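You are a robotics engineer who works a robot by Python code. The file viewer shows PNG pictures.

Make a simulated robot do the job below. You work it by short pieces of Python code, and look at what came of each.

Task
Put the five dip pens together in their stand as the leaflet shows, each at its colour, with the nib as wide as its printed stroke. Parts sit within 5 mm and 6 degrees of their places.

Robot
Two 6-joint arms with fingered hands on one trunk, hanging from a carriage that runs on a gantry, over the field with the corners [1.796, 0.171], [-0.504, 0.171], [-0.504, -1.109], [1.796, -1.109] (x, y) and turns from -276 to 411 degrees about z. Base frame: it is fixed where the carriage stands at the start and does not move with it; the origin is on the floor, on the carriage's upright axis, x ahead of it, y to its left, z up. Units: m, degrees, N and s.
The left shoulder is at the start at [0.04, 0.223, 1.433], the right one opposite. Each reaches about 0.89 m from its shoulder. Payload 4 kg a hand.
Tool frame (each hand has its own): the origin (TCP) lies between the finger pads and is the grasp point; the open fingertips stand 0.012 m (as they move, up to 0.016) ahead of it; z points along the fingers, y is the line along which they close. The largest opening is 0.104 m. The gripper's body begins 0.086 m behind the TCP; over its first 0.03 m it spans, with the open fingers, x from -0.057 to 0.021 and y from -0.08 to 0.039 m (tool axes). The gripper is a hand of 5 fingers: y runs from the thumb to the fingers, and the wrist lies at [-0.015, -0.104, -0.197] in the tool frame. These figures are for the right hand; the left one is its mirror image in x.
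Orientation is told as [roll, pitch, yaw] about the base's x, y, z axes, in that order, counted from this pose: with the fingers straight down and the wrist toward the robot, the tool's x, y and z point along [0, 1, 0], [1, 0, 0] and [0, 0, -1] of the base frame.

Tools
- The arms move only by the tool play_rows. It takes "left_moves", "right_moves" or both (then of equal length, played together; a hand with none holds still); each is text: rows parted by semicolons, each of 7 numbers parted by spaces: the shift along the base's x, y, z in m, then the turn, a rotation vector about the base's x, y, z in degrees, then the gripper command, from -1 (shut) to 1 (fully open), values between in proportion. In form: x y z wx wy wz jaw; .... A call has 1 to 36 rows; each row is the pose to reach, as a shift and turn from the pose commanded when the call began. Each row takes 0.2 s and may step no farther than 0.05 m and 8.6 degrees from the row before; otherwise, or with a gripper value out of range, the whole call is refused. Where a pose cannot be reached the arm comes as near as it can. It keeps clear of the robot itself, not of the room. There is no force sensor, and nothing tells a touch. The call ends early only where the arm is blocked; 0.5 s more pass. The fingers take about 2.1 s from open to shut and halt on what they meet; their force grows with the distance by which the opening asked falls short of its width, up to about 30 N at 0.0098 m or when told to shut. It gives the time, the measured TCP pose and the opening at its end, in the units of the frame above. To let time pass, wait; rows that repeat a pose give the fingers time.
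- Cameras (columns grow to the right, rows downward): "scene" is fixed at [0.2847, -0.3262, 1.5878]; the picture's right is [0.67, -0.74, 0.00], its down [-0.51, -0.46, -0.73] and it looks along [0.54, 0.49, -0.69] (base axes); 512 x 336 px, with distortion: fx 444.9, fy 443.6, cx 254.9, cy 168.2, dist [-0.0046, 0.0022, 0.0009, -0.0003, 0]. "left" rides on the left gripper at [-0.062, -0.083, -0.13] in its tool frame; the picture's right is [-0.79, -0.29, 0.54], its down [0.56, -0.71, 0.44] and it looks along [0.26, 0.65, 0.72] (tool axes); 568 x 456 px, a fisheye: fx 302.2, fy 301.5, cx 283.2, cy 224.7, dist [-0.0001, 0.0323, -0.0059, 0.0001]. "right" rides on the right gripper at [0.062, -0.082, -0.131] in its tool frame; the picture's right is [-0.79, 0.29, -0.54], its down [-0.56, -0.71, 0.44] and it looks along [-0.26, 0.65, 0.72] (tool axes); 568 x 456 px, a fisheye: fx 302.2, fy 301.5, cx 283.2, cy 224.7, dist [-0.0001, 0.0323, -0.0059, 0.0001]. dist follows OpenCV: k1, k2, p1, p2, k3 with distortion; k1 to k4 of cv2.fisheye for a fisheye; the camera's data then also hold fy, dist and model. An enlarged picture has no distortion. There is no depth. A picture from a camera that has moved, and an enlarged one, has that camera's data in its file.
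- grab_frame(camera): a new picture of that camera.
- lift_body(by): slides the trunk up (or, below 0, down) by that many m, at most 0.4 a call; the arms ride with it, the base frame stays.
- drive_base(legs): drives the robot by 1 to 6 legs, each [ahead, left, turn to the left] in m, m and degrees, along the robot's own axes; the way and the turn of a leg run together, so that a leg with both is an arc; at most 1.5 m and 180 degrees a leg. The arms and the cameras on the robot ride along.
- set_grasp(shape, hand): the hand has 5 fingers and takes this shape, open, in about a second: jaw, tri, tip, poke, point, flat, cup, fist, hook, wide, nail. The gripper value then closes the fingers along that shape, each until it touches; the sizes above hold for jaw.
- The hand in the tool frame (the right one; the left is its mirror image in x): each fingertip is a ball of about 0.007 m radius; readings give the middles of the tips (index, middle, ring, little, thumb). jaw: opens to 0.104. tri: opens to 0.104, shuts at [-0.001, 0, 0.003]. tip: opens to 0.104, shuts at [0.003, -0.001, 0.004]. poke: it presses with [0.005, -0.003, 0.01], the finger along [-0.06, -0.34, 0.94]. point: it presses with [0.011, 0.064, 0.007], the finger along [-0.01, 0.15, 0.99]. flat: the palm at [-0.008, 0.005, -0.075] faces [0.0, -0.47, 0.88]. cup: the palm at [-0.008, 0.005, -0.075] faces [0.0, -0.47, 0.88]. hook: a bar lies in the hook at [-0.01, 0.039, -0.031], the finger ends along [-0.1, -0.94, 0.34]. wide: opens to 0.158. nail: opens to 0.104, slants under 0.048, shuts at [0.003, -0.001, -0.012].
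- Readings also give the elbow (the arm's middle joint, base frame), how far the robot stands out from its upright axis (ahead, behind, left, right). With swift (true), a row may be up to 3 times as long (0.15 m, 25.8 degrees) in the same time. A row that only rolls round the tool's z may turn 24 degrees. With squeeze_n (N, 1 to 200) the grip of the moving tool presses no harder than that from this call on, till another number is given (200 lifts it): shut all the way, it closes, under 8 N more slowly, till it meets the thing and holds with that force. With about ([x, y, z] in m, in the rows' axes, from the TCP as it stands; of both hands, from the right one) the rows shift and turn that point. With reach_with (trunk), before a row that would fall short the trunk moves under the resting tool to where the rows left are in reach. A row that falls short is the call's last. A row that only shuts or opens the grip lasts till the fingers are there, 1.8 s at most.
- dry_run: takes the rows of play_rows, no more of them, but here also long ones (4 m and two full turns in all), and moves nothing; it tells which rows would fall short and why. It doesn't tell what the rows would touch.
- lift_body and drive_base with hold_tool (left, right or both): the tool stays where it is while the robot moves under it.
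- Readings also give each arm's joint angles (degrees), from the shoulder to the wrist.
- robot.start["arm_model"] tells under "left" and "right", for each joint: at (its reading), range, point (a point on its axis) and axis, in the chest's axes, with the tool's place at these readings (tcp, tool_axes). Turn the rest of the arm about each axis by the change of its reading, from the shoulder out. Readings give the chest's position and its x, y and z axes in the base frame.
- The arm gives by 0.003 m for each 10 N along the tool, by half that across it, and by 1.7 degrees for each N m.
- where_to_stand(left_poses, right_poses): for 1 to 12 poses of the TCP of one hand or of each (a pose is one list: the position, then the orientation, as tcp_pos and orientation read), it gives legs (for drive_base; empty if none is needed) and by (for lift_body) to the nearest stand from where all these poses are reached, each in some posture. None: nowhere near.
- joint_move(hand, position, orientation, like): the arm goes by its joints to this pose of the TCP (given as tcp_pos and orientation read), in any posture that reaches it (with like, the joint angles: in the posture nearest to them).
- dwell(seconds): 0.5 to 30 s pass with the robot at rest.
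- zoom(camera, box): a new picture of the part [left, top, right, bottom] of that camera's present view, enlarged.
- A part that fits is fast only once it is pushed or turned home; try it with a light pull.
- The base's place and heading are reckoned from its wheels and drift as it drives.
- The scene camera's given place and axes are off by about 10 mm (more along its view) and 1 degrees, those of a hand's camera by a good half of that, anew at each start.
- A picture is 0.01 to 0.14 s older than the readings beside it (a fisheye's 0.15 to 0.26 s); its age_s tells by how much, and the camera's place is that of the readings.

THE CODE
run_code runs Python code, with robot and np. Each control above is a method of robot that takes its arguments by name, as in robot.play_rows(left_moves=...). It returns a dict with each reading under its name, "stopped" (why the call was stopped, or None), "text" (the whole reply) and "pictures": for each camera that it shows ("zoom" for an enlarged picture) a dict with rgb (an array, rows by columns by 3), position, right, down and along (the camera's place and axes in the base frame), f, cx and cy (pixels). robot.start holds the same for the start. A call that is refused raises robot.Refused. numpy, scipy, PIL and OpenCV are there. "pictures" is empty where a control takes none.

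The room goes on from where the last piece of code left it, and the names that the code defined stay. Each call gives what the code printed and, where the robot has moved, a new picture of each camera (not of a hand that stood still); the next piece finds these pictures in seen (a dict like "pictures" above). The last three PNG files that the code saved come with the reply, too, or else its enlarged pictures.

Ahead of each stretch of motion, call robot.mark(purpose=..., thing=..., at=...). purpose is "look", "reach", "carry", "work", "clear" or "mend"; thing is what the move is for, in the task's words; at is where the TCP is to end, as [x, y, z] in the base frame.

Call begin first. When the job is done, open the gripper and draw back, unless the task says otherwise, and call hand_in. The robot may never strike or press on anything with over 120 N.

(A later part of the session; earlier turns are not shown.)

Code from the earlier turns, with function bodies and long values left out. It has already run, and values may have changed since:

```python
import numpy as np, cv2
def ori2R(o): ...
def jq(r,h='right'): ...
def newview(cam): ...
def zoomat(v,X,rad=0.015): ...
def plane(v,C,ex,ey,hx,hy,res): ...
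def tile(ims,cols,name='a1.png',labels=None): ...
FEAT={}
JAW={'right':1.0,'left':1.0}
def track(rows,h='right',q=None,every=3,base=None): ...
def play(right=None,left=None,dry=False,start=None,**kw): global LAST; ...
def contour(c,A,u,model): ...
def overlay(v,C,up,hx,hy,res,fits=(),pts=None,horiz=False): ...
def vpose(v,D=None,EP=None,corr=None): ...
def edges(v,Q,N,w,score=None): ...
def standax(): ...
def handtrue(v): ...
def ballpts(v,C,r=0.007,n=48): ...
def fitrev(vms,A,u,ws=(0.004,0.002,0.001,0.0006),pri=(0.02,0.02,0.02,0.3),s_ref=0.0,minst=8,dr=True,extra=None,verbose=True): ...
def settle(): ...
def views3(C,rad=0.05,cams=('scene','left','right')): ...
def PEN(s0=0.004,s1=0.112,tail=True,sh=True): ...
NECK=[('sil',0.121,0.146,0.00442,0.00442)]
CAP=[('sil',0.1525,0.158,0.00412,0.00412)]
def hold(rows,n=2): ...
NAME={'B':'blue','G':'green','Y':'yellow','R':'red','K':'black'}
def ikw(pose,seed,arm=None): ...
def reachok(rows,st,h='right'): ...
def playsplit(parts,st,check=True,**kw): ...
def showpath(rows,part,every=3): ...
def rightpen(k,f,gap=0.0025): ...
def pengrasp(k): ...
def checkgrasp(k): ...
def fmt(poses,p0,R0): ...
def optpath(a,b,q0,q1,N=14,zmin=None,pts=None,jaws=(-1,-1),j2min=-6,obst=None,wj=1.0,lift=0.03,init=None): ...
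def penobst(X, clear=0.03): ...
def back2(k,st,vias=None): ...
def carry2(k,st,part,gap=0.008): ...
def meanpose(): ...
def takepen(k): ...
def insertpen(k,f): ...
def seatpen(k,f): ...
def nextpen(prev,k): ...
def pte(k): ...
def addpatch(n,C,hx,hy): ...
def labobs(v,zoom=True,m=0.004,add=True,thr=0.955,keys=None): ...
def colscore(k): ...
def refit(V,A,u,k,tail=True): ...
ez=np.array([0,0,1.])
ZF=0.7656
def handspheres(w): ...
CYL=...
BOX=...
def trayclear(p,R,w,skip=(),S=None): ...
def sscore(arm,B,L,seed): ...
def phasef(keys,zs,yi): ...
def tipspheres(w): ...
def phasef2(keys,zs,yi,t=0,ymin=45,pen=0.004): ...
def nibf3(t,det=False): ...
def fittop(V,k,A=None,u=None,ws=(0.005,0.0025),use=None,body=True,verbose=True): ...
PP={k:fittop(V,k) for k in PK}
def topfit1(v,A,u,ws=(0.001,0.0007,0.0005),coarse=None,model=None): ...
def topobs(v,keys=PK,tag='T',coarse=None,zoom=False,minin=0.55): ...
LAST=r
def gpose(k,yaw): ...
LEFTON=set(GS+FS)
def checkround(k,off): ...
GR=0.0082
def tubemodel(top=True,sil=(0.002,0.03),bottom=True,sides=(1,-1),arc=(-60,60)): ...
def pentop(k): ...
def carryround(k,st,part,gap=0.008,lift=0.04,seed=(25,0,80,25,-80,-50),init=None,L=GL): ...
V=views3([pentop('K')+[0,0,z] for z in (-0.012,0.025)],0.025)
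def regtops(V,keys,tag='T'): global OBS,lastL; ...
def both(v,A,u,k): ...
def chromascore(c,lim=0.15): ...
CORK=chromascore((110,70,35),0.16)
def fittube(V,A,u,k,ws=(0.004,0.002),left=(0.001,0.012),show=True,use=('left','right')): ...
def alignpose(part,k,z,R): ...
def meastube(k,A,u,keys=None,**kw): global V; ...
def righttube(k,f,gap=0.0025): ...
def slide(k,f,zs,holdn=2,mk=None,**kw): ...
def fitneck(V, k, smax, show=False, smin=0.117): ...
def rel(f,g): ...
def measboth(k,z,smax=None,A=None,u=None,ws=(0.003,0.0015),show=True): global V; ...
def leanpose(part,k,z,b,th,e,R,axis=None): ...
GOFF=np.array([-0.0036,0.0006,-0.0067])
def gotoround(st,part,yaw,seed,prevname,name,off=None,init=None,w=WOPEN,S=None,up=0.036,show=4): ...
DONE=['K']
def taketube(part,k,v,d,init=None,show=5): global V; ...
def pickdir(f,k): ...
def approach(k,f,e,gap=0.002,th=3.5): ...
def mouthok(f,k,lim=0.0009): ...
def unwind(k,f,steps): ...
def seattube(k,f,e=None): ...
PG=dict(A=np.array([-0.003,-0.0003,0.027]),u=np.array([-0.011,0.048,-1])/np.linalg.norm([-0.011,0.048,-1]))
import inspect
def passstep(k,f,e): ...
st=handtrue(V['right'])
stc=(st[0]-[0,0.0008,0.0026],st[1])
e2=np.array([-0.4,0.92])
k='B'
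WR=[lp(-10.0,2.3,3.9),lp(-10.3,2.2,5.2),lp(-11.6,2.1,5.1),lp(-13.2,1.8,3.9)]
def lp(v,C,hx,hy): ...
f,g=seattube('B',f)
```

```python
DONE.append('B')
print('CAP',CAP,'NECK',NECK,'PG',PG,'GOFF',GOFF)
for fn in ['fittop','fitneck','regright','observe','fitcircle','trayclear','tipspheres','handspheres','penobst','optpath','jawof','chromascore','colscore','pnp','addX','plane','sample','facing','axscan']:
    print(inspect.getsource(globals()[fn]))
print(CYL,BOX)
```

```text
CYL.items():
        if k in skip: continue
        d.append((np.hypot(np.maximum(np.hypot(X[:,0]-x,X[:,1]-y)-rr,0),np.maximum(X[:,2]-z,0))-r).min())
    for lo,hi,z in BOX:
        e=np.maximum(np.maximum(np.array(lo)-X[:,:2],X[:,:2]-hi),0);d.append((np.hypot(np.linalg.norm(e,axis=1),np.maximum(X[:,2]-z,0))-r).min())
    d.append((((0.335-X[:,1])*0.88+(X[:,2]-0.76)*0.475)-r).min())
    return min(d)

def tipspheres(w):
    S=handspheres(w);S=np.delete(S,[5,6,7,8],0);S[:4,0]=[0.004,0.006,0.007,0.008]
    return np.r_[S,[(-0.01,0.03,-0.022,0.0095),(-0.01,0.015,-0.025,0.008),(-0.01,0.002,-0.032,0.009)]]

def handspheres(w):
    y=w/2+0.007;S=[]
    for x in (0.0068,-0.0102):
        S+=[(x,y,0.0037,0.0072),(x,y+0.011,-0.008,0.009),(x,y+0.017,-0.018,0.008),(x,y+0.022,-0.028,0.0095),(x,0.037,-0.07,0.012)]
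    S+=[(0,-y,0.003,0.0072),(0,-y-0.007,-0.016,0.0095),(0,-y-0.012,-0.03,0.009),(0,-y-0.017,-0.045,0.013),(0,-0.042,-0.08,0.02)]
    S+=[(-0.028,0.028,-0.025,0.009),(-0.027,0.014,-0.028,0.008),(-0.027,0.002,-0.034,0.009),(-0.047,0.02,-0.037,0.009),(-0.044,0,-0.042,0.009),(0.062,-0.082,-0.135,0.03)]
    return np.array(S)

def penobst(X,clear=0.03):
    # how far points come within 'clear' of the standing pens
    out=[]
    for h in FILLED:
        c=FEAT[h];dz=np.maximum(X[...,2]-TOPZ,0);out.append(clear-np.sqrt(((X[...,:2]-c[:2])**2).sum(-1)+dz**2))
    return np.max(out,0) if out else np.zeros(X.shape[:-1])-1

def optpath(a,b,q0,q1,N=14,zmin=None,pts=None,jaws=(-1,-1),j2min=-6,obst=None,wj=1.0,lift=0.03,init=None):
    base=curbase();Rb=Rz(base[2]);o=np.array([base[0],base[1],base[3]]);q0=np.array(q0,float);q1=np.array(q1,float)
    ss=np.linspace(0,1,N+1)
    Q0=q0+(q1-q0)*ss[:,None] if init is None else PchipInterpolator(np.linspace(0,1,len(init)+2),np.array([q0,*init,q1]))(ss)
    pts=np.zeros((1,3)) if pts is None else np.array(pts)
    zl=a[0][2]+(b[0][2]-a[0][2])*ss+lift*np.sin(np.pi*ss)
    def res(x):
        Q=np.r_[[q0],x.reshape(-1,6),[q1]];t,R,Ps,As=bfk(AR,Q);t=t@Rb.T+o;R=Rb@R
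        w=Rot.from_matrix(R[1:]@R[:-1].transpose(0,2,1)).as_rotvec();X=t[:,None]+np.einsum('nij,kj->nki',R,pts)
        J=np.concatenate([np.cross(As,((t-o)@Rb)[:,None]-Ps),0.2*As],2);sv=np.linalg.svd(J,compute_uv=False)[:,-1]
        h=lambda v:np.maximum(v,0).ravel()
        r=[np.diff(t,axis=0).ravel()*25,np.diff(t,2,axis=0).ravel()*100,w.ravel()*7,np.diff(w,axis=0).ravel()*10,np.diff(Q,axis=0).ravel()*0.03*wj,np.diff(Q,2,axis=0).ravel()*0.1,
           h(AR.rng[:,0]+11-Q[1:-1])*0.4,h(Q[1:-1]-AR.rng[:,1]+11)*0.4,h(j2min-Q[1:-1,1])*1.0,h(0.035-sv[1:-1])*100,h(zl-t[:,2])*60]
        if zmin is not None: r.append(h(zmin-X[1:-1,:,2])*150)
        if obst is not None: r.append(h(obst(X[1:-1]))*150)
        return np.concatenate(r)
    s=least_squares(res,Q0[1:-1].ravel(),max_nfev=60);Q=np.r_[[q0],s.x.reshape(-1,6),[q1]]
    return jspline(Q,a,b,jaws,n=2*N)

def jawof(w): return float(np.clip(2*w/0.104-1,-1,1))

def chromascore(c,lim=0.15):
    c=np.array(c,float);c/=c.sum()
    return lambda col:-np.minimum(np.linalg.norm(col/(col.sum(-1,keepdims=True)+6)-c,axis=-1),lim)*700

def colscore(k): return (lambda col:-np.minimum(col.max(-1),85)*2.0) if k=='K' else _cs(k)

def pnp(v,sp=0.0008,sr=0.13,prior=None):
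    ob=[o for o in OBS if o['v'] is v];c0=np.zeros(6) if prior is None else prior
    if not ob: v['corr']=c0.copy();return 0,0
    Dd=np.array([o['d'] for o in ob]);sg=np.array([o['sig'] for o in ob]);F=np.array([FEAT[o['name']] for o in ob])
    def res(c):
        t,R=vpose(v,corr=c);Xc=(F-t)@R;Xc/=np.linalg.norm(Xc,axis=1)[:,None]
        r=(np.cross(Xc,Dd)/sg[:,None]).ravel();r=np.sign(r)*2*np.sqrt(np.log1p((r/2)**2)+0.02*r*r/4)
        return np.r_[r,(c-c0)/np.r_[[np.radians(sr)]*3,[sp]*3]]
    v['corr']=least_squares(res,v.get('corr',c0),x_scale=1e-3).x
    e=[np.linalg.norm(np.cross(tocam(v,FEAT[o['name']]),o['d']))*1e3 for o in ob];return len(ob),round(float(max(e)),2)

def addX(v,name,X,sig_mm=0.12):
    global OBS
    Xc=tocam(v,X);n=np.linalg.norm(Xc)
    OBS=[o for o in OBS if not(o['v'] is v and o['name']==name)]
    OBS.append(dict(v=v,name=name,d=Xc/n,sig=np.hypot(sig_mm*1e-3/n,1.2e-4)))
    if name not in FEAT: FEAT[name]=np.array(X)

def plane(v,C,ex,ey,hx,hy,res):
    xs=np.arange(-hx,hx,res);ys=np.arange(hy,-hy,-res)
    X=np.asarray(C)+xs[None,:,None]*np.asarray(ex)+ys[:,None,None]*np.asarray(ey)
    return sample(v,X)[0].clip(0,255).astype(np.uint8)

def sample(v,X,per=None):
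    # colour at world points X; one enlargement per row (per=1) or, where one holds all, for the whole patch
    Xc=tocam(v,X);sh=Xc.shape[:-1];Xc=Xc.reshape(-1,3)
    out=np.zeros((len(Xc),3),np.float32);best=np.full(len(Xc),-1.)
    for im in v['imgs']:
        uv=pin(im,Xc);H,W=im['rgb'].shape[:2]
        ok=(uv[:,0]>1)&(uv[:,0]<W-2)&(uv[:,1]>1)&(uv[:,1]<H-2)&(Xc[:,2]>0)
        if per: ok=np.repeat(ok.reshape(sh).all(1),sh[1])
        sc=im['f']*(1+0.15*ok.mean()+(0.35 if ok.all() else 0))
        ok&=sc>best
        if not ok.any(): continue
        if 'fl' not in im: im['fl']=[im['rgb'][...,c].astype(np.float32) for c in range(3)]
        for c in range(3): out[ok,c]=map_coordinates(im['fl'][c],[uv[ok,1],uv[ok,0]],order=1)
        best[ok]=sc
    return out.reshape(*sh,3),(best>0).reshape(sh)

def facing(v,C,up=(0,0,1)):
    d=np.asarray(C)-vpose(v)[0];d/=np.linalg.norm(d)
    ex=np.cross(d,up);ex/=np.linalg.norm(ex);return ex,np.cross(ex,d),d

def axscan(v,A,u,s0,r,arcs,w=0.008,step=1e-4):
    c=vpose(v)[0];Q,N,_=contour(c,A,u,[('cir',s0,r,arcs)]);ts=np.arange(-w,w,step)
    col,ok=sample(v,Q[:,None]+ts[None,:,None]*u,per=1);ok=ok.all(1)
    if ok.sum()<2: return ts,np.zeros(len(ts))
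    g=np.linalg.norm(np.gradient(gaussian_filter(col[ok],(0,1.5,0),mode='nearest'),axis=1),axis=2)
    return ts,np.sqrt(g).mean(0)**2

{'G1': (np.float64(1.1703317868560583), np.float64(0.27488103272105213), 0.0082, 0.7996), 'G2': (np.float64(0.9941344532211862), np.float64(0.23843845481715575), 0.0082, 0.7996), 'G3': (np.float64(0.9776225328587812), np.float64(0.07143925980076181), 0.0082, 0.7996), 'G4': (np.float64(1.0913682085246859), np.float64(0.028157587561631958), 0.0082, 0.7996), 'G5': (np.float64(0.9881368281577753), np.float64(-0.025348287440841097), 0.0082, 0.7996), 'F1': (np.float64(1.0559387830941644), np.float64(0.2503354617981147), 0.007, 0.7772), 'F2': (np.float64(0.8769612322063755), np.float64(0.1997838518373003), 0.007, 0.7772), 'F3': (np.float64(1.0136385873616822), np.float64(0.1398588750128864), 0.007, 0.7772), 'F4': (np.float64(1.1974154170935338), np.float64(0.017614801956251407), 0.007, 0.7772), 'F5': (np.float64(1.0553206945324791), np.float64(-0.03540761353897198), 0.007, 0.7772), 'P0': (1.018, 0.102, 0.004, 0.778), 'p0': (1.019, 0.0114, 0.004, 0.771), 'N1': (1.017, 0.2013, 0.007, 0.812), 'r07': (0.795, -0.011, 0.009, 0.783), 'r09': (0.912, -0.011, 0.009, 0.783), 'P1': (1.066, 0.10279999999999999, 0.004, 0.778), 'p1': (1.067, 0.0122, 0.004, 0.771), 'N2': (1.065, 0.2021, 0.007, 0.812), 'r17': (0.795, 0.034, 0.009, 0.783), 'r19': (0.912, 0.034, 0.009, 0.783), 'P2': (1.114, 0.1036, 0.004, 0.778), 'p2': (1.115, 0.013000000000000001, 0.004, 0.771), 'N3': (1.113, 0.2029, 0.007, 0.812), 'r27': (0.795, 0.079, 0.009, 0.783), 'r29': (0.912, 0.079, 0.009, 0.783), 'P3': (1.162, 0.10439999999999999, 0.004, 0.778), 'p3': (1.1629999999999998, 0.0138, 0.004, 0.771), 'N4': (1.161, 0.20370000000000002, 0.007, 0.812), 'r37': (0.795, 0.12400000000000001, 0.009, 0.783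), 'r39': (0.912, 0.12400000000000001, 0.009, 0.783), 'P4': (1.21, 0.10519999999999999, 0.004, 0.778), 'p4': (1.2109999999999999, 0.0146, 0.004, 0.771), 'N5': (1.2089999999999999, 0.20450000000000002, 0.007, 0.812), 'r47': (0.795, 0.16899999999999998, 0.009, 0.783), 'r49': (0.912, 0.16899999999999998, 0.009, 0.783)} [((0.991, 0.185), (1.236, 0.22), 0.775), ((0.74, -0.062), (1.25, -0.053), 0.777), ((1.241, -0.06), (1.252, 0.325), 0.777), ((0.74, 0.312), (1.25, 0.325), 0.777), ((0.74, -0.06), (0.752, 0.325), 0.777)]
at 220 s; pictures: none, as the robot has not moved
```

```python
CAP2=[('sil',0.1515,0.1585,0.00412,0.00412),('cir',0.1499,0.00442,[(-54,54)])]
def fitcap(Vv,k,use=None,coarse=(0.004,0.002),verbose=True,save=True):
    use=use or list(Vv);A=PP[k]['A'];u=PP[k]['u']
    piv=lambda A_,u_:np.r_[(A_+u_*0.02-FEAT['h'+k])[:2]/7e-4,(A_[2]-A[2])/2e-4]
    use=[c for c in use if zoomat(Vv[c],A+u*0.15,0.018) is not None]
    for c in use: zoomat(Vv[c],A+u*0.125,0.02);zoomat(Vv[c],A+u*0.09,0.025)
    f=fitrev([(Vv[c],[('sil',0.118,0.145,GR,GR)],CORK) for c in use],A,u,ws=coarse,s_ref=0.13,verbose=False,extra=piv) if coarse else dict(A=A,u=u)
    f=fitrev([(Vv[c],CAP2+CAP2[:1]+PEN(0.06,0.10,False,False)) for c in use],f['A'],f['u'],ws=(0.001,0.0007,0.0005),s_ref=0.155,extra=piv,verbose=verbose)
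    print('  ',k,'top moved mm',((f['A']+0.16*f['u']-pentop(k))*1e3).round(2),'lean',np.degrees(f['u'][:2]).round(2))
    if save: PP[k]=dict(A=f['A'],u=f['u']);FEAT['T'+k]=f['A']+0.15*f['u']
    f['use']=use;return f
V['scene']=newview('scene');ims=[]
for k in 'KRYG':
    g=fitcap(V,k,save=False)
    ims+=[overlay(V[c],g['A']+0.15*g['u'],ez,0.011,0.016,1e-4,[g]) if c in g['use'] else np.zeros((8,8,3),np.uint8) for c in V]
tile(ims,6)
for yw in (160,175,190,205):
    print(yw,ikw((FEAT['F2'],ori2R([0,0,yw])),jq(LAST)).round(0))
```

```text
fit A [0.486  0.0725 0.7686] u [-0.0006 -0.0008  1.    ] sd mm [0.14 0.14 0.13] deg [0.13 0.14] dr [0.09 0.02] ['l 69/99', 's 45/99']
   K top moved mm [-0.2  -0.38 -0.27] lean [-0.03 -0.05]
fit A [0.4663 0.1246 0.7686] u [0.0051 0.0026 1.    ] sd mm [0.11 0.16 0.13] deg [0.11 0.17] dr [0.08 0.05] ['l 70/99', 's 56/99']
   R top moved mm [ 0.17 -0.61 -0.33] lean [0.29 0.15]
fit A [0.4476 0.1776 0.7685] u [0.0079 0.0088 0.9999] sd mm [0.07 0.09 0.18] deg [0.13 0.22] dr [0.03 0.01 0.08] ['l 37/99', 'r 20/99', 's 23/99']
   Y top moved mm [ 0.04  0.68 -0.44] lean [0.45 0.5 ]
fit A [0.4305 0.2321 0.7688] u [-0.0045 -0.0049  1.    ] sd mm [0.05 0.09 0.15] deg [0.05 0.12] dr [0.04 0.04 0.09] ['l 50/99', 'r 50/99', 's 54/99']
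   G top moved mm [ 0.34  0.77 -0.11] lean [-0.26 -0.28]
160 [-25.  39.  83.  73. -29. -49.]
175 [-20.  41.  78.  86. -40. -72.]
190 [-14.  41.  72.  89. -53. -88.]
205 [  -8.   40.   65.   87.  -65. -101.]
at 220 s; pictures: a1.png
```

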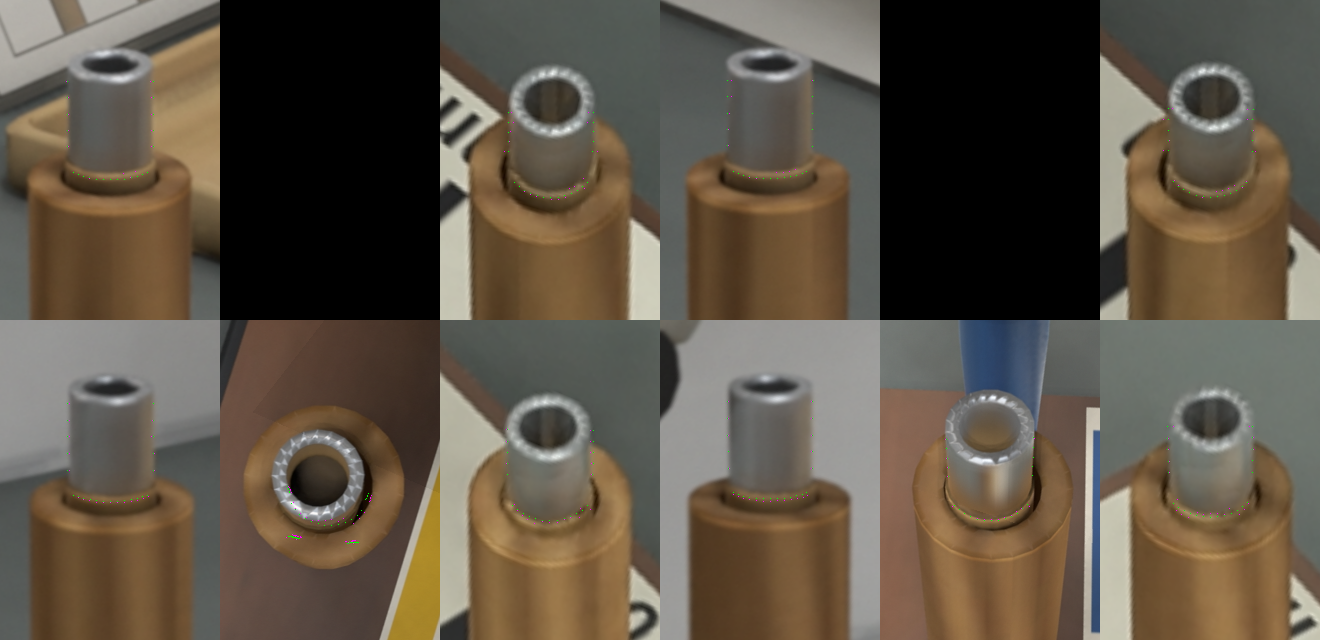

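```python
for k in 'KRY': fitcap(V,k,use=['left','scene'],verbose=False)
fitcap(V,'G',verbose=False)
FOFF=np.array([-0.001,0.001,0.0005]);FL=0.0116;FR=0.007
st=(handtrue(V['right'])[0]-[0,0,0.0005],handtrue(V['right'])[1])
vg,dg=gotoround(st,'F2',175,(-20,41,78,86,-40,-72),'cork sleeve of the blue pen','brass ferrule for the black pen',off=FOFF+[0,0,0.004]);print(dg)
```

```text
K top moved mm [-0.2  -0.38 -0.27] lean [-0.03 -0.05]
   R top moved mm [ 0.17 -0.61 -0.33] lean [0.29 0.15]
   Y top moved mm [-0.9  -1.07 -0.34] lean [ 0.08 -0.23]
   G top moved mm [ 0.34  0.77 -0.11] lean [-0.26 -0.28]
   3 [0.47  0.268 0.94 ] [ 25.   3.  72.  15. -57. -23.] 0.0001 0.095 elb [ 0.77 -0.03  1.13] w [0.58 0.23 1.13]
   7 [0.633 0.246 0.914] [  2.  24.  94.  41. -59. -29.] 0.0 0.086 elb [ 0.95 -0.02  1.12] w [0.75 0.23 1.1 ]
   11 [0.788 0.218 0.861] [-19.  43.  95.  69. -44. -44.] 0.0 0.059 elb [ 1.08 -0.01  1.18] w [0.9  0.22 1.05]
   15 [0.878 0.199 0.802] [-25.  45.  85.  86. -38. -66.] 0.0 0.047 elb [ 1.11 -0.02  1.2 ] w [0.98 0.2  1.  ]
   17 [0.878 0.199 0.782] [-21.  42.  79.  86. -40. -70.] 0.0 0.048 elb [ 1.09 -0.02  1.18] w [0.98 0.2  0.98]
track right 18 rows: min sv 0.045 margin 21 err 0.0001 max dq 9
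tray clearance 0.0147
t 221.4 stopped None tcp [0.41, 0.2766, 0.9076] [-4.8, -3.9, 155.3] w 0.0293 q [37.0, -1.5, 0.0, 45.8, 7.2, -42.2, -20.0] z 1.4324
  tips [[0.007, 0.0208, 0.0039], [-0.0096, 0.0221, 0.0039], [0.0001, -0.0212, 0.0027]]
t 222.2 stopped None tcp [0.4089, 0.2783, 0.9443] [-4.8, -4.0, 155.3] w 0.0294 q [35.2, -1.5, 0.0, 55.5, 6.3, -50.0, -18.8] z 1.4324
  off target mm [0.68 1.48 1.12] deg [ 0.02  0.04 -0.09]
t 225.8 stopped None tcp [0.8795, 0.199, 0.7826] [0.2, 0.2, 175.0] w 0.0294 q [-21.5, 42.1, 0.0, 79.4, 85.9, -39.6, -69.9] z 1.4324
  off target mm [ 0.86 -1.47 -0.02] deg [-0.1  -0.29 -0.37]
  registered [('right', 0, 0)]
part top in tool [-0.0024  0.002   0.0045] wanted [-0.001   0.001   0.0045] seen []
[-0.0009  0.0015  0.    ]
at 226 s; pictures: scene, right, a1.png
```

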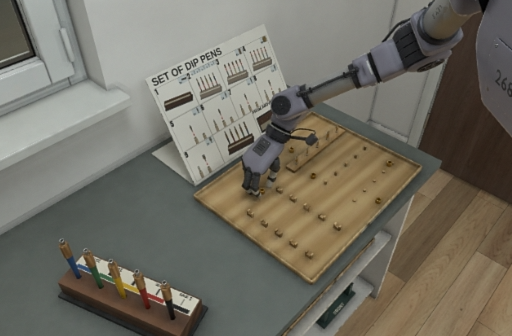

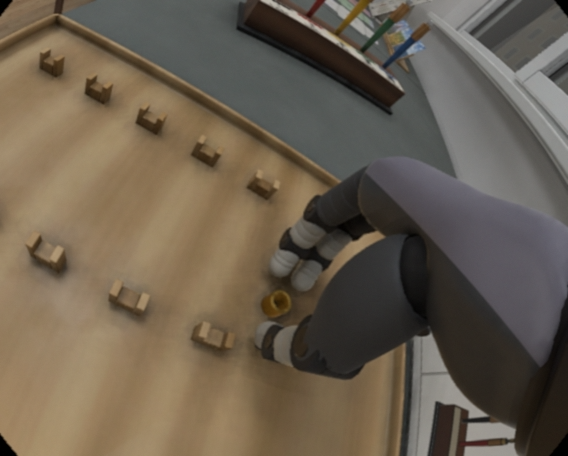

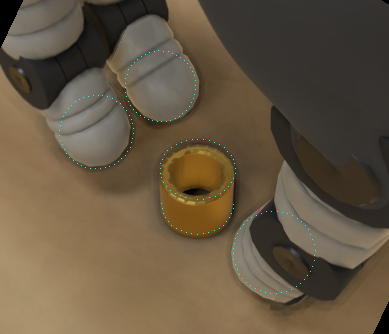

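```python
zoomat(vg,FEAT['F2'],0.012)
FMOD=[('sil',0.0015,0.010,FR,FR),('cir',0.0003,FR-0.0002,[(-75,75)]),('cir',FL-0.0003,FR-0.0002,[(105,255)])]
BRASS=lambda col:np.clip((col[...,0]-col[...,2])/(col.sum(-1)+6),0.15,0.5)*500
def fitfloor(v,k,ws=(0.003,0.0015)):
    A=np.array([*FEAT[k][:2],ZF]);ex=lambda A_,u_:np.r_[(A_[2]-ZF)/5e-5,u_[:2]/1e-3]
    f=fitrev([(v,FMOD,BRASS)],A,ez,ws=ws,extra=ex,verbose=False)
    return fitrev([(v,FMOD,BRASS)],f['A'],ez,ws=(0.001,0.0006,0.0004),extra=ex)
g=fitfloor(vg,'F2');p,R=handtrue(vg);print((g['A']+[0,0,FL]-p)@R)
tile([overlay(vg,g['A']+[0,0,0.006],ez,0.012,0.014,4e-5,[g]),overlay(vg,g['A']+[0,0,0.006],ez,0.012,0.014,4e-5,pts=contour(vpose(vg)[0],g['A'],ez,[('cir',FL,0.00485,[(0,355)]),('cir',FL,FR,[(0,355)]),('cir',0,0.00485,[(120,240)])])[0])],2)
```

```text
fit A [0.8772 0.1989 0.7656] u [-0.  0.  1.] sd mm [0.09 0.09 0.05] deg [0.06 0.06] dr [0.02] ['r 40/48']
[-0.0017  0.0014  0.0048]
at 226 s; pictures: a1.png
```

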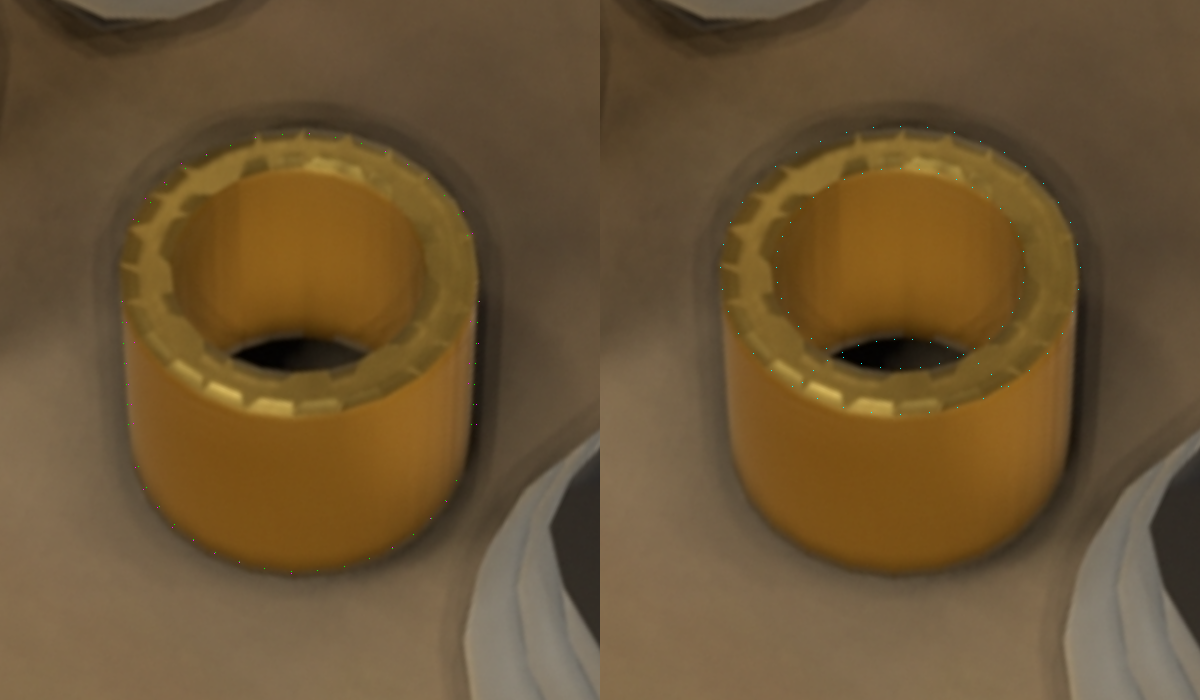

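```python
def gripfer(v,g,sq=8,off=None):
    off=FOFF if off is None else off
    st=handtrue(v);P=g['A']+[0,0,FL]-st[1]@off;j=JAW['right']
    r=play([(P,st[1],j),(P,st[1],j),(P,st[1],-1)],start=st,squeeze_n=sq)
    print(np.array(r['right_fingertips'])[[0,1,4]].tolist());return P,st[1]
stg=gripfer(vg,g)
settle();v=newview('right');zoomat(v,FEAT['F2'],0.025);zoomat(v,FEAT['F2'],0.012)
p,R=handtrue(v);print(p,stg[0])
T=np.array(LAST['right_fingertips'])[[0,1,4]]
tile([overlay(v,g['A']+[0,0,0.008],ez,0.022,0.022,7e-5,pts=np.concatenate([ballpts(v,c) for c in p+T@R.T]+[contour(vpose(v)[0],g['A'],ez,FMOD+[('cir',FL,0.00485,[(0,355)])])[0]]))],1)
```

```text
t 227.9 stopped None tcp [0.8792, 0.2013, 0.7783] [0.1, 0.3, 175.0] w 0.0049 q [-20.6, 41.6, 0.0, 78.0, 85.9, -40.1, -71.0] z 1.4324
  off target mm [0.52 0.64 0.54] deg [ 0.03 -0.05  0.02]
[[0.0062, 0.0092, 0.0041], [-0.01, 0.0066, 0.0038], [-0.0004, -0.0114, 0.0021]]
[0.8787 0.1985 0.7783] [0.8781 0.1978 0.7777]
at 228 s; pictures: scene, right, a1.png
```

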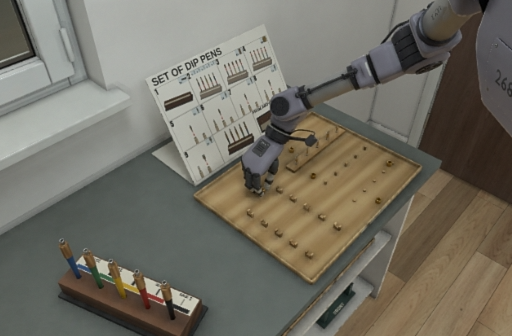

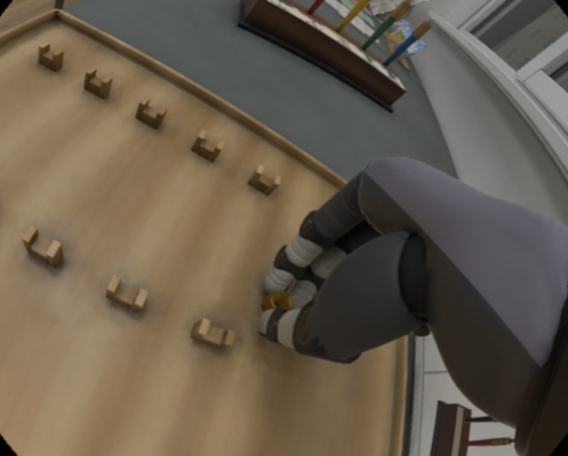

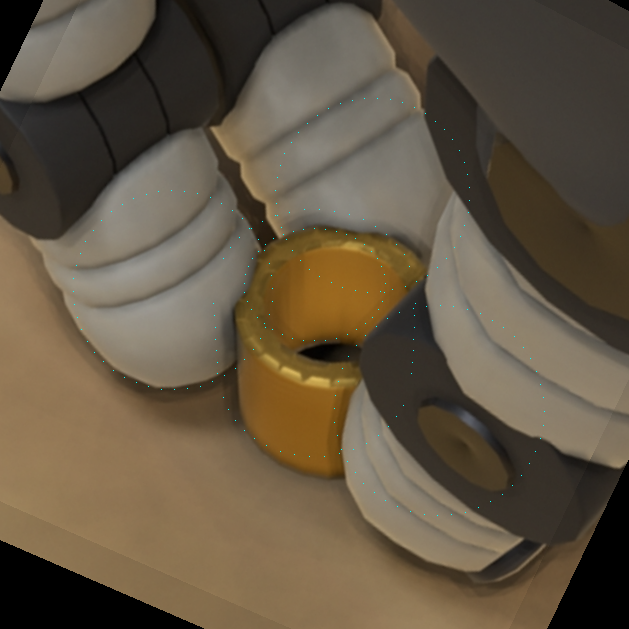

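```python
PF=dict(A=np.array([-0.0005,0.0,0.0122]),u=np.array([0,0,-1.]))
def carryfer(part,k,stg,init=None,show=5,gap=0.008):
    WR=hold(carryround(k,stg,PF,gap=gap,init=init),3);track(WR,every=show);assert reachok(WR[:36],stg)
    LEFTON.discard(part)
    playsplit([(('carry','brass ferrule for the %s pen'%NAME[k]),WR)],stg)
carryfer('F2','K',stg)
V=views3([pentop('K')+[0,0,z] for z in (-0.004,0.012)],0.018,cams=('left','right','scene'))
regtops(V,[]);p,R=handtrue(V['right'])
ims=[overlay(V[c],pentop('K')+[0,0,0.004],ez,0.016,0.026,8e-5,pts=np.r_[contour(vpose(V[c])[0],p+R@PF['A'],R@PF['u'],FMOD)[0],contour(vpose(V[c])[0],PP['K']['A'],PP['K']['u'],CAP2)[0]]) for c in V]
tile(ims,3)
```

```text
4 [0.788 0.176 0.872] [-22.  44. 101.  71. -49. -49.] 0.0001 0.064 elb [ 1.1  -0.01  1.19] w [0.89 0.2  1.07]
   9 [0.612 0.119 0.943] [ -0.  16. 109.  46. -83. -48.] 0.0 0.087 elb [ 0.93 -0.07  1.1 ] w [0.71 0.17 1.14]
   14 [0.486 0.072 0.952] [ 14.  -7.  95.  26. -92. -60.] 0.0 0.101 elb [ 0.78 -0.11  1.11] w [0.57 0.13 1.15]
   18 [0.486 0.072 0.949] [ 14.  -7.  95.  26. -91. -60.] 0.0 0.101 elb [ 0.78 -0.11  1.11] w [0.57 0.13 1.15]
track right 19 rows: min sv 0.047 margin 16 err 0.0001 max dq 7
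t 231.8 stopped None tcp [0.4869, 0.0733, 0.949] [0.0, -0.1, -154.8] w 0.005 q [14.5, -6.4, 0.0, 94.1, 26.9, -91.1, -60.0] z 1.4324
  off target mm [-0.5   1.69  0.78] deg [0.07 0.09 0.05]
  registered [('left', (7, 0.1), ['tR', 'tY', 'sY', 'sG', 'sB', 'e0', 'e1']), ('right', (15, 0.08), ['tK', 'sK', 'tR', 'sR', 'tY', 'sY', 'tG', 'sG', 'sB', 'e0', 'e1', 'e2', 'e3', 'e4', 'e5'])]
at 232 s; pictures: scene, right, a1.png
```

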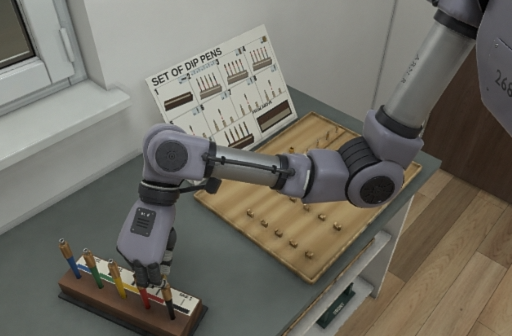

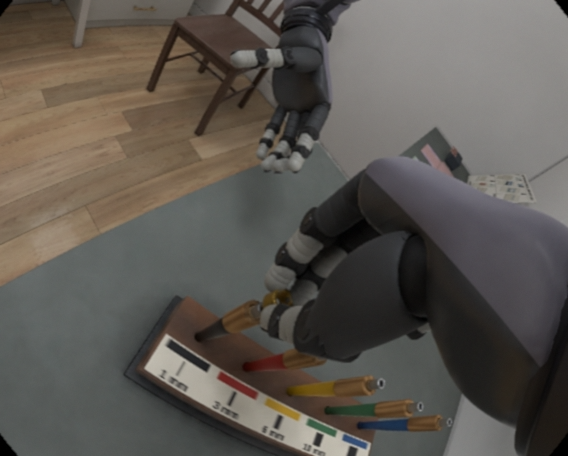

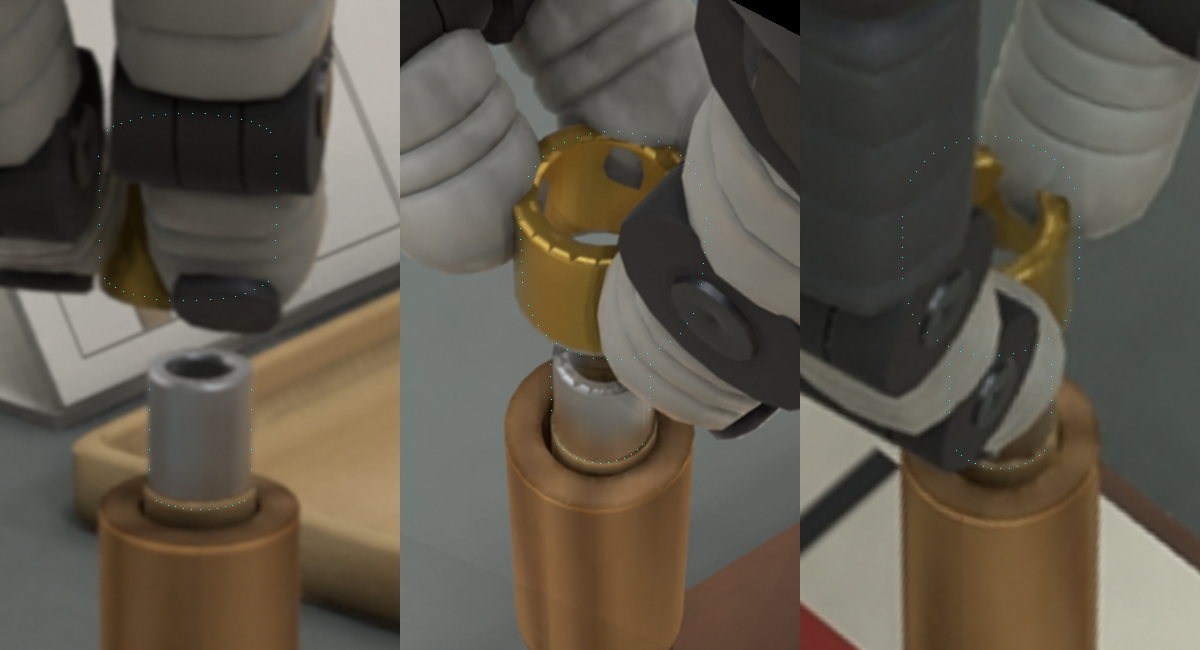

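```python
print(np.array(LAST['right_fingertips'])[[0,1,4]].tolist())
def visible(v,Q,w=0.005,m=0.0003):
    # which contour points are not hidden by the three fingertips (rough balls)
    return None
GOLD=lambda col:np.clip((col[...,0]-col[...,2])/(col.sum(-1)+6),0.12,0.42)*500
def fitfer(Vv,A,u,ws=(0.002,0.001),use=('left','right','scene'),hand=True,pri=(0.003,0.003,0.003,0.08)):
    MM={'right':[('sil',0.001,0.010,FR,FR),('sil',0.0015,0.0105,FR,FR),('cir',0.0003,FR-0.0002,[(-85,20),(-80,15)]),('cir',FL-0.0003,FR-0.0002,[(90,270)])],
        'left':[('sil',0.001,0.010,FR,FR),('cir',0.0003,FR-0.0002,[(-85,85)])],'scene':[('sil',0.001,0.010,FR,FR),('cir',FL-0.0003,FR-0.0002,[(90,270)])]}
    vms=[(Vv[c],MM[c],GOLD) for c in use if c in Vv]
    f=fitrev(vms,A,u,ws=ws,s_ref=0.006,verbose=False,pri=pri,minst=25)
    f=fitrev(vms,f['A'],f['u'],ws=(0.0006,0.0004),s_ref=0.0,pri=pri,minst=25)
    p,R=handtrue(Vv['right']);f['hand']=dict(A=(f['A']-p)@R,u=f['u']@R);return f
g=fitcap(V,'K',use=['left','right'],coarse=None)
f=fitfer(V,p+R@PF['A'],R@PF['u']);print(f['hand'],(f['A']-pentop('K'))*1e3)
ims=[overlay(V[c],f['A']+[0,0,0.002],ez,0.012,0.016,5e-5,[f,g],pts=contour(vpose(V[c])[0],f['A'],f['u'],[('cir',FL,0.00485,[(0,355)]),('cir',FL-0.0003,FR,[(-90,90)]),('cir',0,0.00485,[(120,240)])])[0]) for c in V]
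tile(ims,3)
```

```text
[[0.0058, 0.0101, 0.0029], [-0.01, 0.0066, 0.0038], [-0.0001, -0.0113, 0.0038]]
fit A [0.4852 0.0718 0.7686] u [0.0053 0.0043 1.    ] sd mm [0.1  0.07 0.09] deg [0.1  0.07] dr [ 0.09 -0.02] ['l 71/99', 'r 56/99']
   K top moved mm [ 0.16  0.18 -0.05] lean [0.3  0.25]
fit A [0.484  0.0727 0.9363] u [0.0531 0.0504 0.9973] sd mm [0.35 0.26 0.2 ] deg [2.28 2.08] dr [-0.    0.02 -0.01] ['l 4/33', 'r 23/72', 's 6/35']
{'A': array([-0.0006,  0.0017,  0.0127]), 'u': array([-0.0236, -0.0687, -0.9974])} [-2.0487  0.2186  7.7313]
at 232 s; pictures: a1.png
```

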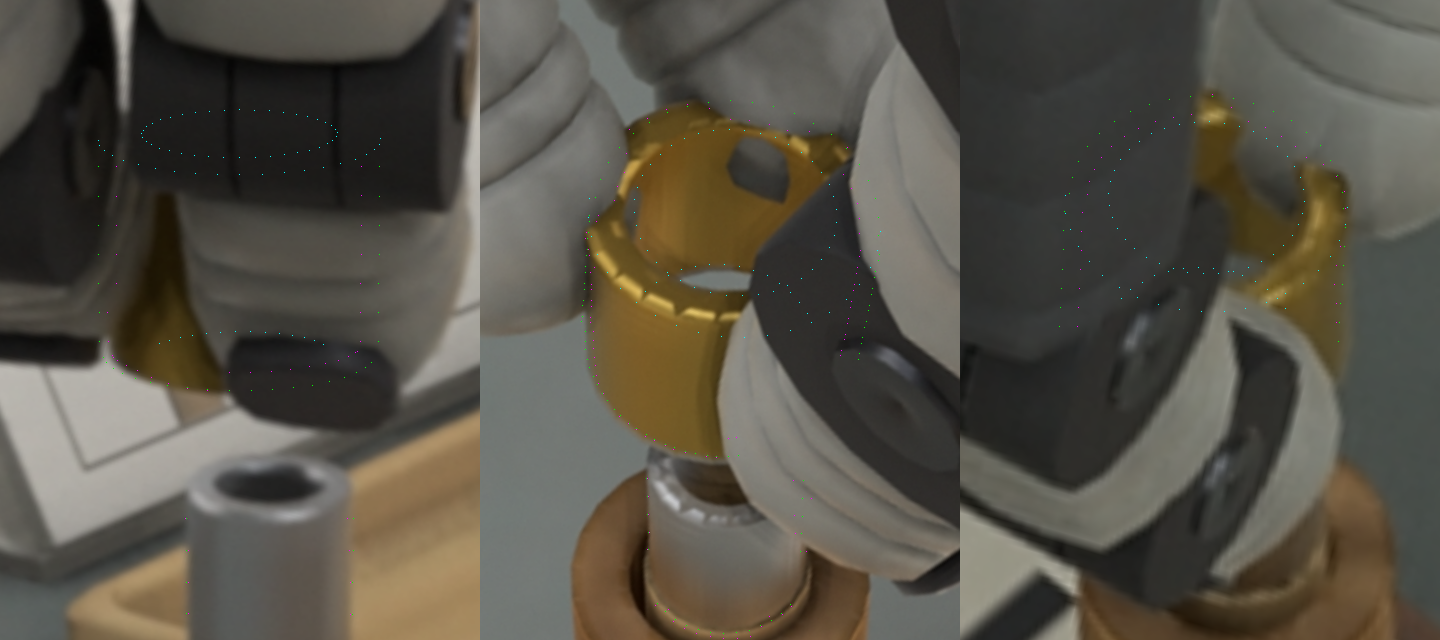

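```python
def dense(s,r,a0,a1): return ('cir',s,r,[(a0,a1),(a0+3,a1),(a0+6,a1)])
def fermodel():
    return [('sil',0.0012,0.0095,FR,FR,(-1,)),('sil',0.0016,0.0099,FR,FR,(-1,)),('sil',0.002,0.009,FR,FR,(-1,)),dense(0.0003,FR-0.0002,-85,-8),dense(0.0001,0.0049,165,200),dense(FL-0.0001,0.0050,-20,8),dense(FL-0.0003,FR-0.0002,196,216),dense(FL-0.0005,FR,-70,-5)]
gF=fitfloor(vg,'F2')
Q,N,tag=contour(vpose(vg)[0],gF['A'],ez,fermodel());t,st_,ok=edges(vg,Q,N,0.0004)
for i in range(tag.max()+1): print(i,(tag==i).sum(),np.median(t[(tag==i)&ok])*1e3,np.std(t[(tag==i)&ok])*1e3,np.median(st_[tag==i]))
def fitfer(Vv,A,u,ws=(0.002,0.001),pri=(0.003,0.003,0.003,0.08),ml=None):
    M=fermodel();mL=ml or [('sil',0.0006,0.003,FR,FR,(-1,)),('sil',0.001,0.0034,FR,FR,(-1,)),dense(0.0003,FR-0.0002,-85,-12)]
    f=fitrev([(Vv['right'],M[:4]+M[6:7],GOLD),(Vv['left'],mL,GOLD)],A,u,ws=ws,s_ref=0.003,verbose=False,pri=(0.003,0.003,0.003,0.04),minst=20)
    ANTI=lambda col:-GOLD(col)
    f=fitrev([(Vv['right'],M[:4]+M[6:7],GOLD),(Vv['right'],M[4:6],ANTI),(Vv['left'],mL,GOLD)],f['A'],f['u'],ws=(0.0008,0.0005,0.0004),s_ref=0.0,pri=pri,minst=20)
    p,R=handtrue(Vv['right']);f['hand']=dict(A=(f['A']-p)@R,u=f['u']@R);return f
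f=fitfer(V,p+R@PF['A'],R@PF['u']);print(f['hand'],(f['A']-pentop('K'))*1e3)
ims=[overlay(V[c],f['A']+[0,0,0.002],ez,0.012,0.016,5e-5,[f,g],pts=contour(vpose(V[c])[0],f['A'],f['u'],[('cir',FL,0.00485,[(0,355)]),('cir',FL-0.0003,FR,[(0,355)])]+FMOD[:1])[0]) for c in V]
tile(ims,3)
```

```text
fit A [0.8772 0.1989 0.7656] u [-0.  0.  1.] sd mm [0.09 0.09 0.05] deg [0.06 0.06] dr [0.02] ['r 40/48']
0 6 0.02502263004716996 0.014366061652530033 30.577251
1 6 0.02996033926028804 0.1106565574169856 30.810013
2 5 0.03365578176162717 0.023531570121663396 31.057926
3 26 0.31698289452178924 0.11390976389622931 20.276482
4 12 -0.0239555802181708 0.02456867337321468 45.973244
5 10 -0.05166337264317876 0.015938714067670837 70.13489
6 7 -0.23105148188187707 0.02980213448940806 48.940067
7 22 -0.1862859133372691 0.21880242876695274 29.758121
fit A [0.4846 0.0728 0.9366] u [-0.0025 -0.0013  1.    ] sd mm [0.15 0.15 0.1 ] deg [0.9  1.68] dr [-0.01  0.02 -0.  ] ['r 30/50', 'r 22/22', 'l 19/29']
{'A': array([-0.0005,  0.0011,  0.0123]), 'u': array([-0.0005,  0.0036, -1.    ])} [-1.5046  0.3376  8.0941]
at 232 s; pictures: a1.png
```

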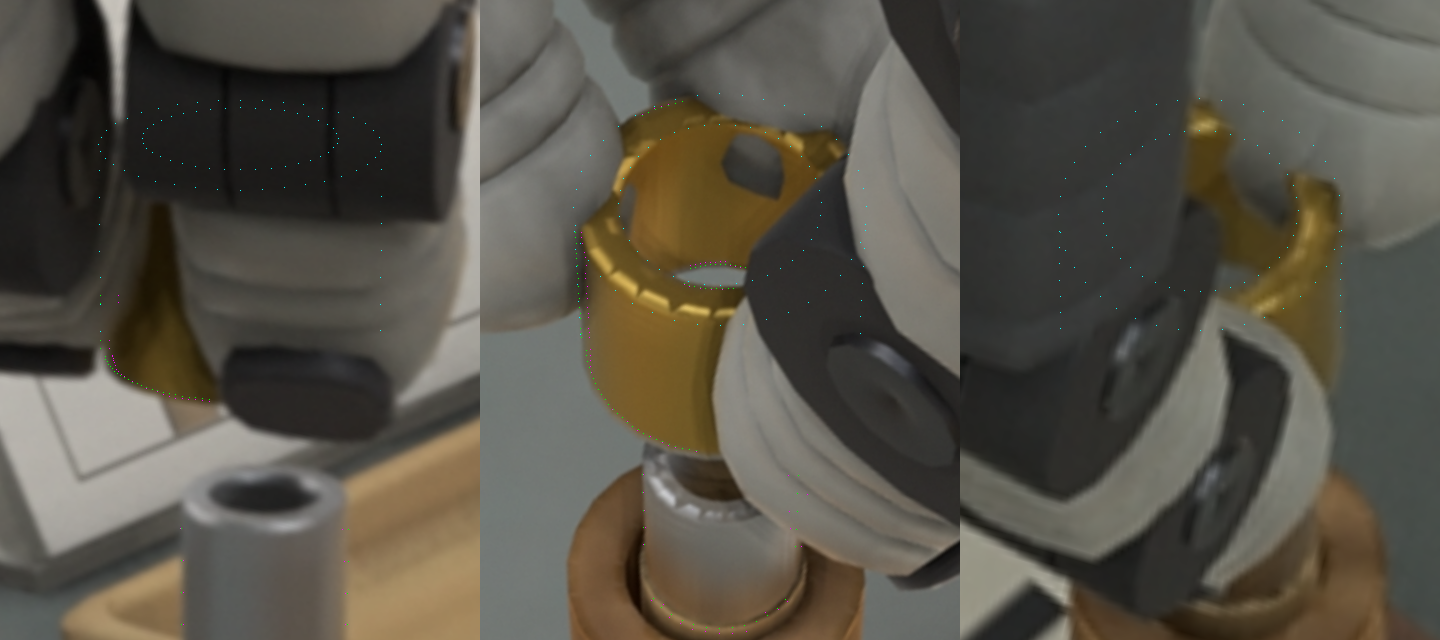

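```python
def fitfer(Vv,A,u,ws=(0.002,0.001),pri=(0.003,0.003,0.003,0.03),ml=None):
    M=fermodel();M[:3]=[(m[0],m[1],m[2],FR-0.00015,FR-0.00015,m[5]) for m in M[:3]];mL=ml or [dense(0.0003,FR-0.0002,-78,-12)]
    f=fitrev([(Vv['right'],M[:4]+M[6:7],GOLD),(Vv['left'],mL,GOLD)],A,u,ws=ws,s_ref=0.003,verbose=False,pri=(0.003,0.003,0.003,0.02),minst=20)
    ANTI=lambda col:-GOLD(col)
    f=fitrev([(Vv['right'],M[:4]+M[6:7],GOLD),(Vv['right'],M[4:6],ANTI),(Vv['left'],mL,GOLD)],f['A'],f['u'],ws=(0.0008,0.0005,0.0004),s_ref=0.0,pri=pri,minst=20)
    p,R=handtrue(Vv['right']);f['hand']=dict(A=(f['A']-p)@R,u=f['u']@R);return f
def measfer(k,part,z=0.004,cap=True,cams=('left','right'),ml=None,coarse=None):
    global V
    V=views3([pentop(k)+[0,0,zz] for zz in (z-0.012,z+0.004)],0.018,cams=cams);regtops(V,[]);p,R=handtrue(V['right'])
    g=fitcap(V,k,use=['left','right'],coarse=coarse) if cap else None
    f=fitfer(V,p+R@part['A'],R@part['u'],ml=ml)
    print('in tool',f['hand']['A'],f['hand']['u'],'| bottom-top mm',((f['A']-pentop(k))*1e3).round(2),'lean',np.degrees((f['u']-PP[k]['u'])[:2]).round(2))
    tile([overlay(V[c],f['A']-[0,0,0.001],ez,0.013,0.017,7e-5,[f]+([g] if g else []),pts=contour(vpose(V[c])[0],f['A'],f['u'],[('cir',FL,0.00485,[(0,355)]),('cir',FL-0.0003,FR,[(0,355)])]+FMOD[:2])[0]) for c in V],3)
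    return f
def apprfer(k,f,e,gap=0.002,th=3.0):
    st=handtrue(V['right']);E=leanpose(f['hand'],k,gap,0,th,e,st[1]);M=leanpose(f['hand'],k,gap+0.002,0,th,e,st[1])
    playsplit([(None,hold([(*M,-1),(*E,-1)],3))],st)
    return measfer(k,f['hand'],gap)
f=fitfer(V,p+R@PF['A'],R@PF['u']);print(f['hand'],(f['A']-pentop('K'))*1e3)
e=np.array([0.9,0.43]);f=apprfer('K',f,e)
```

```text
fit A [0.4846 0.0729 0.9366] u [-0.0013  0.0038  1.    ] sd mm [0.14 0.14 0.1 ] deg [0.76 1.1 ] dr [0.   0.02 0.  ] ['r 32/50', 'r 22/22', 'l 19/23']
{'A': array([-0.0005,  0.0011,  0.0124]), 'u': array([-0.0046,  0.0003, -1.    ])} [-1.5052  0.3534  8.081 ]
t 232.9 stopped None tcp [0.4894, 0.0748, 0.9426] [-0.1, -3.2, -154.7] w 0.005 q [13.0, -4.1, 0.0, 94.4, 31.8, -88.5, -60.5] z 1.4324
  off target mm [-1.07  0.84 -0.82] deg [ 0.01 -0.15 -0.14]
  registered [('left', (7, 0.12), ['tR', 'tY', 'sY', 'sG', 'sB', 'e0', 'e1']), ('right', (12, 0.12), ['tK', 'sK', 'tR', 'sR', 'tY', 'sY', 'sG', 'e0', 'e1', 'e2', 'e3', 'e4'])]
fit A [0.4856 0.0721 0.7686] u [0.0022 0.0019 1.    ] sd mm [0.13 0.11 0.1 ] deg [0.13 0.1 ] dr [ 0.09 -0.01] ['l 63/99', 'r 43/99']
   K top moved mm [-0.17 -0.13  0.09] lean [0.13 0.11]
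fit A [0.4871 0.0732 0.9302] u [0.0503 0.03   0.9983] sd mm [0.14 0.14 0.1 ] deg [0.76 1.05] dr [-0.    0.02  0.  ] ['r 35/50', 'r 22/22', 'l 14/23']
in tool [-0.0003  0.0009  0.012 ] [-0.0076 -0.0037 -1.    ] | bottom-top mm [1.17 0.88 1.57] lean [2.76 1.61]
at 233 s; pictures: scene, right, a1.png
```

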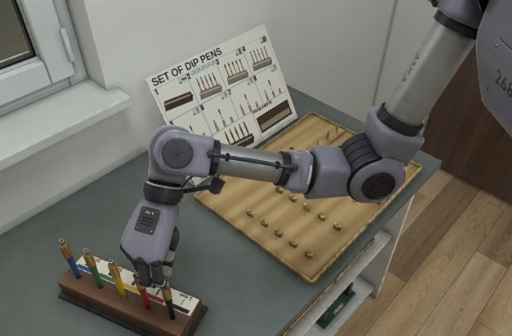

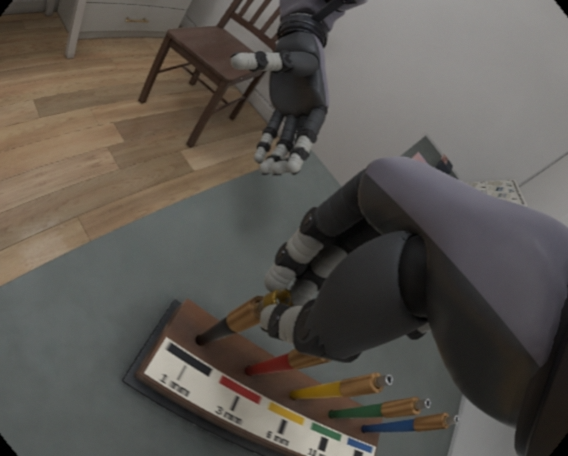

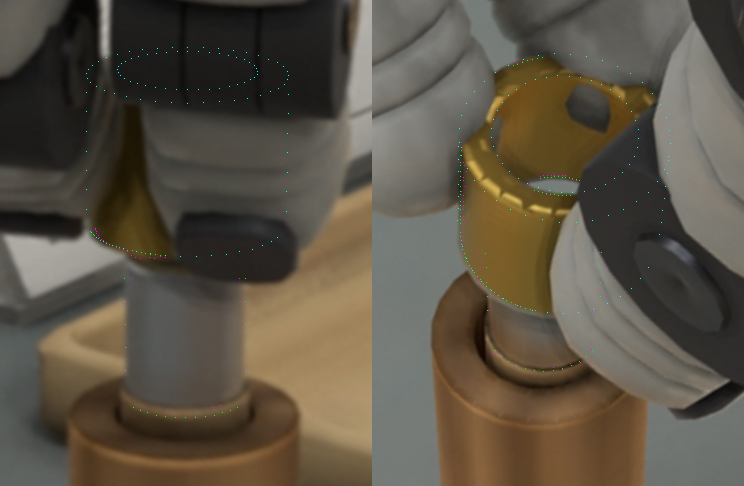

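```python
def enterfer(k,f,e,th=3.0):
    st=handtrue(V['right'])
    WR=[(*leanpose(f['hand'],k,z*1e-3,0,th,e,st[1]),-1) for z in (1.4,1.0,-0.6,-2.2)]
    playsplit([(('work','brass ferrule for the %s pen'%NAME[k],pentop(k)),hold(WR,2))],st)
    return measfer(k,f['hand'],-0.002,cap=False)
def capnow(k):
    A=PP[k]['A'];u=PP[k]['u'];piv=lambda A_,u_:np.r_[(A_+u_*0.02-A-u*0.02)[:2]/4e-4,(A_[2]-A[2])/2e-4]
    for c in V: zoomat(V[c],A+u*0.125,0.02);zoomat(V[c],A+u*0.09,0.025)
    g=fitrev([(V[c],[('sil',0.118,0.143,GR,GR)],CORK) for c in V],A,u,ws=(0.004,0.002),s_ref=0.13,verbose=False,extra=piv)
    g=fitrev([(V[c],[('sil',0.118,0.143,GR,GR)]+PEN(0.06,0.108,False,False)*2) for c in V],g['A'],g['u'],ws=(0.001,0.0006),s_ref=0.15,extra=piv,verbose=False)
    print('  pen top moved mm',((g['A']+0.16*g['u']-pentop(k))*1e3).round(2));return g
f=enterfer('K',f,e);g=capnow('K');rel(f,g)
```

```text
t 234.3 stopped None tcp [0.4875, 0.0735, 0.9373] [-0.6, -3.4, -154.7] w 0.0051 q [12.7, -4.4, 0.0, 94.0, 31.5, -87.6, -61.2] z 1.4324
  off target mm [-1.52 -0.98 -0.13] deg [-0.02  0.44 -0.18]
  registered [('left', (7, 0.08), ['tR', 'tY', 'sY', 'sG', 'sB', 'e0', 'e1']), ('right', (12, 0.12), ['tK', 'sK', 'tR', 'sR', 'tY', 'sY', 'sG', 'e0', 'e1', 'e2', 'e3', 'e4'])]
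fit A [0.4851 0.0723 0.9264] u [0.0598 0.021  0.998 ] sd mm [0.15 0.15 0.1 ] deg [0.85 1.13] dr [-0.    0.02  0.  ] ['r 32/50', 'r 19/22', 'l 18/23']
in tool [-0.0004  0.0011  0.0122] [-0.0042 -0.0066 -1.    ] | bottom-top mm [-0.78 -0.08 -2.29] lean [3.3  1.09]
  pen top moved mm [-0.08 -0.23  0.  ]
  sleeve bottom at s 157.71, off axis mm [-0.69  0.16] lean [3.28 1.23]
at 234 s; pictures: scene, right, a1.png
```

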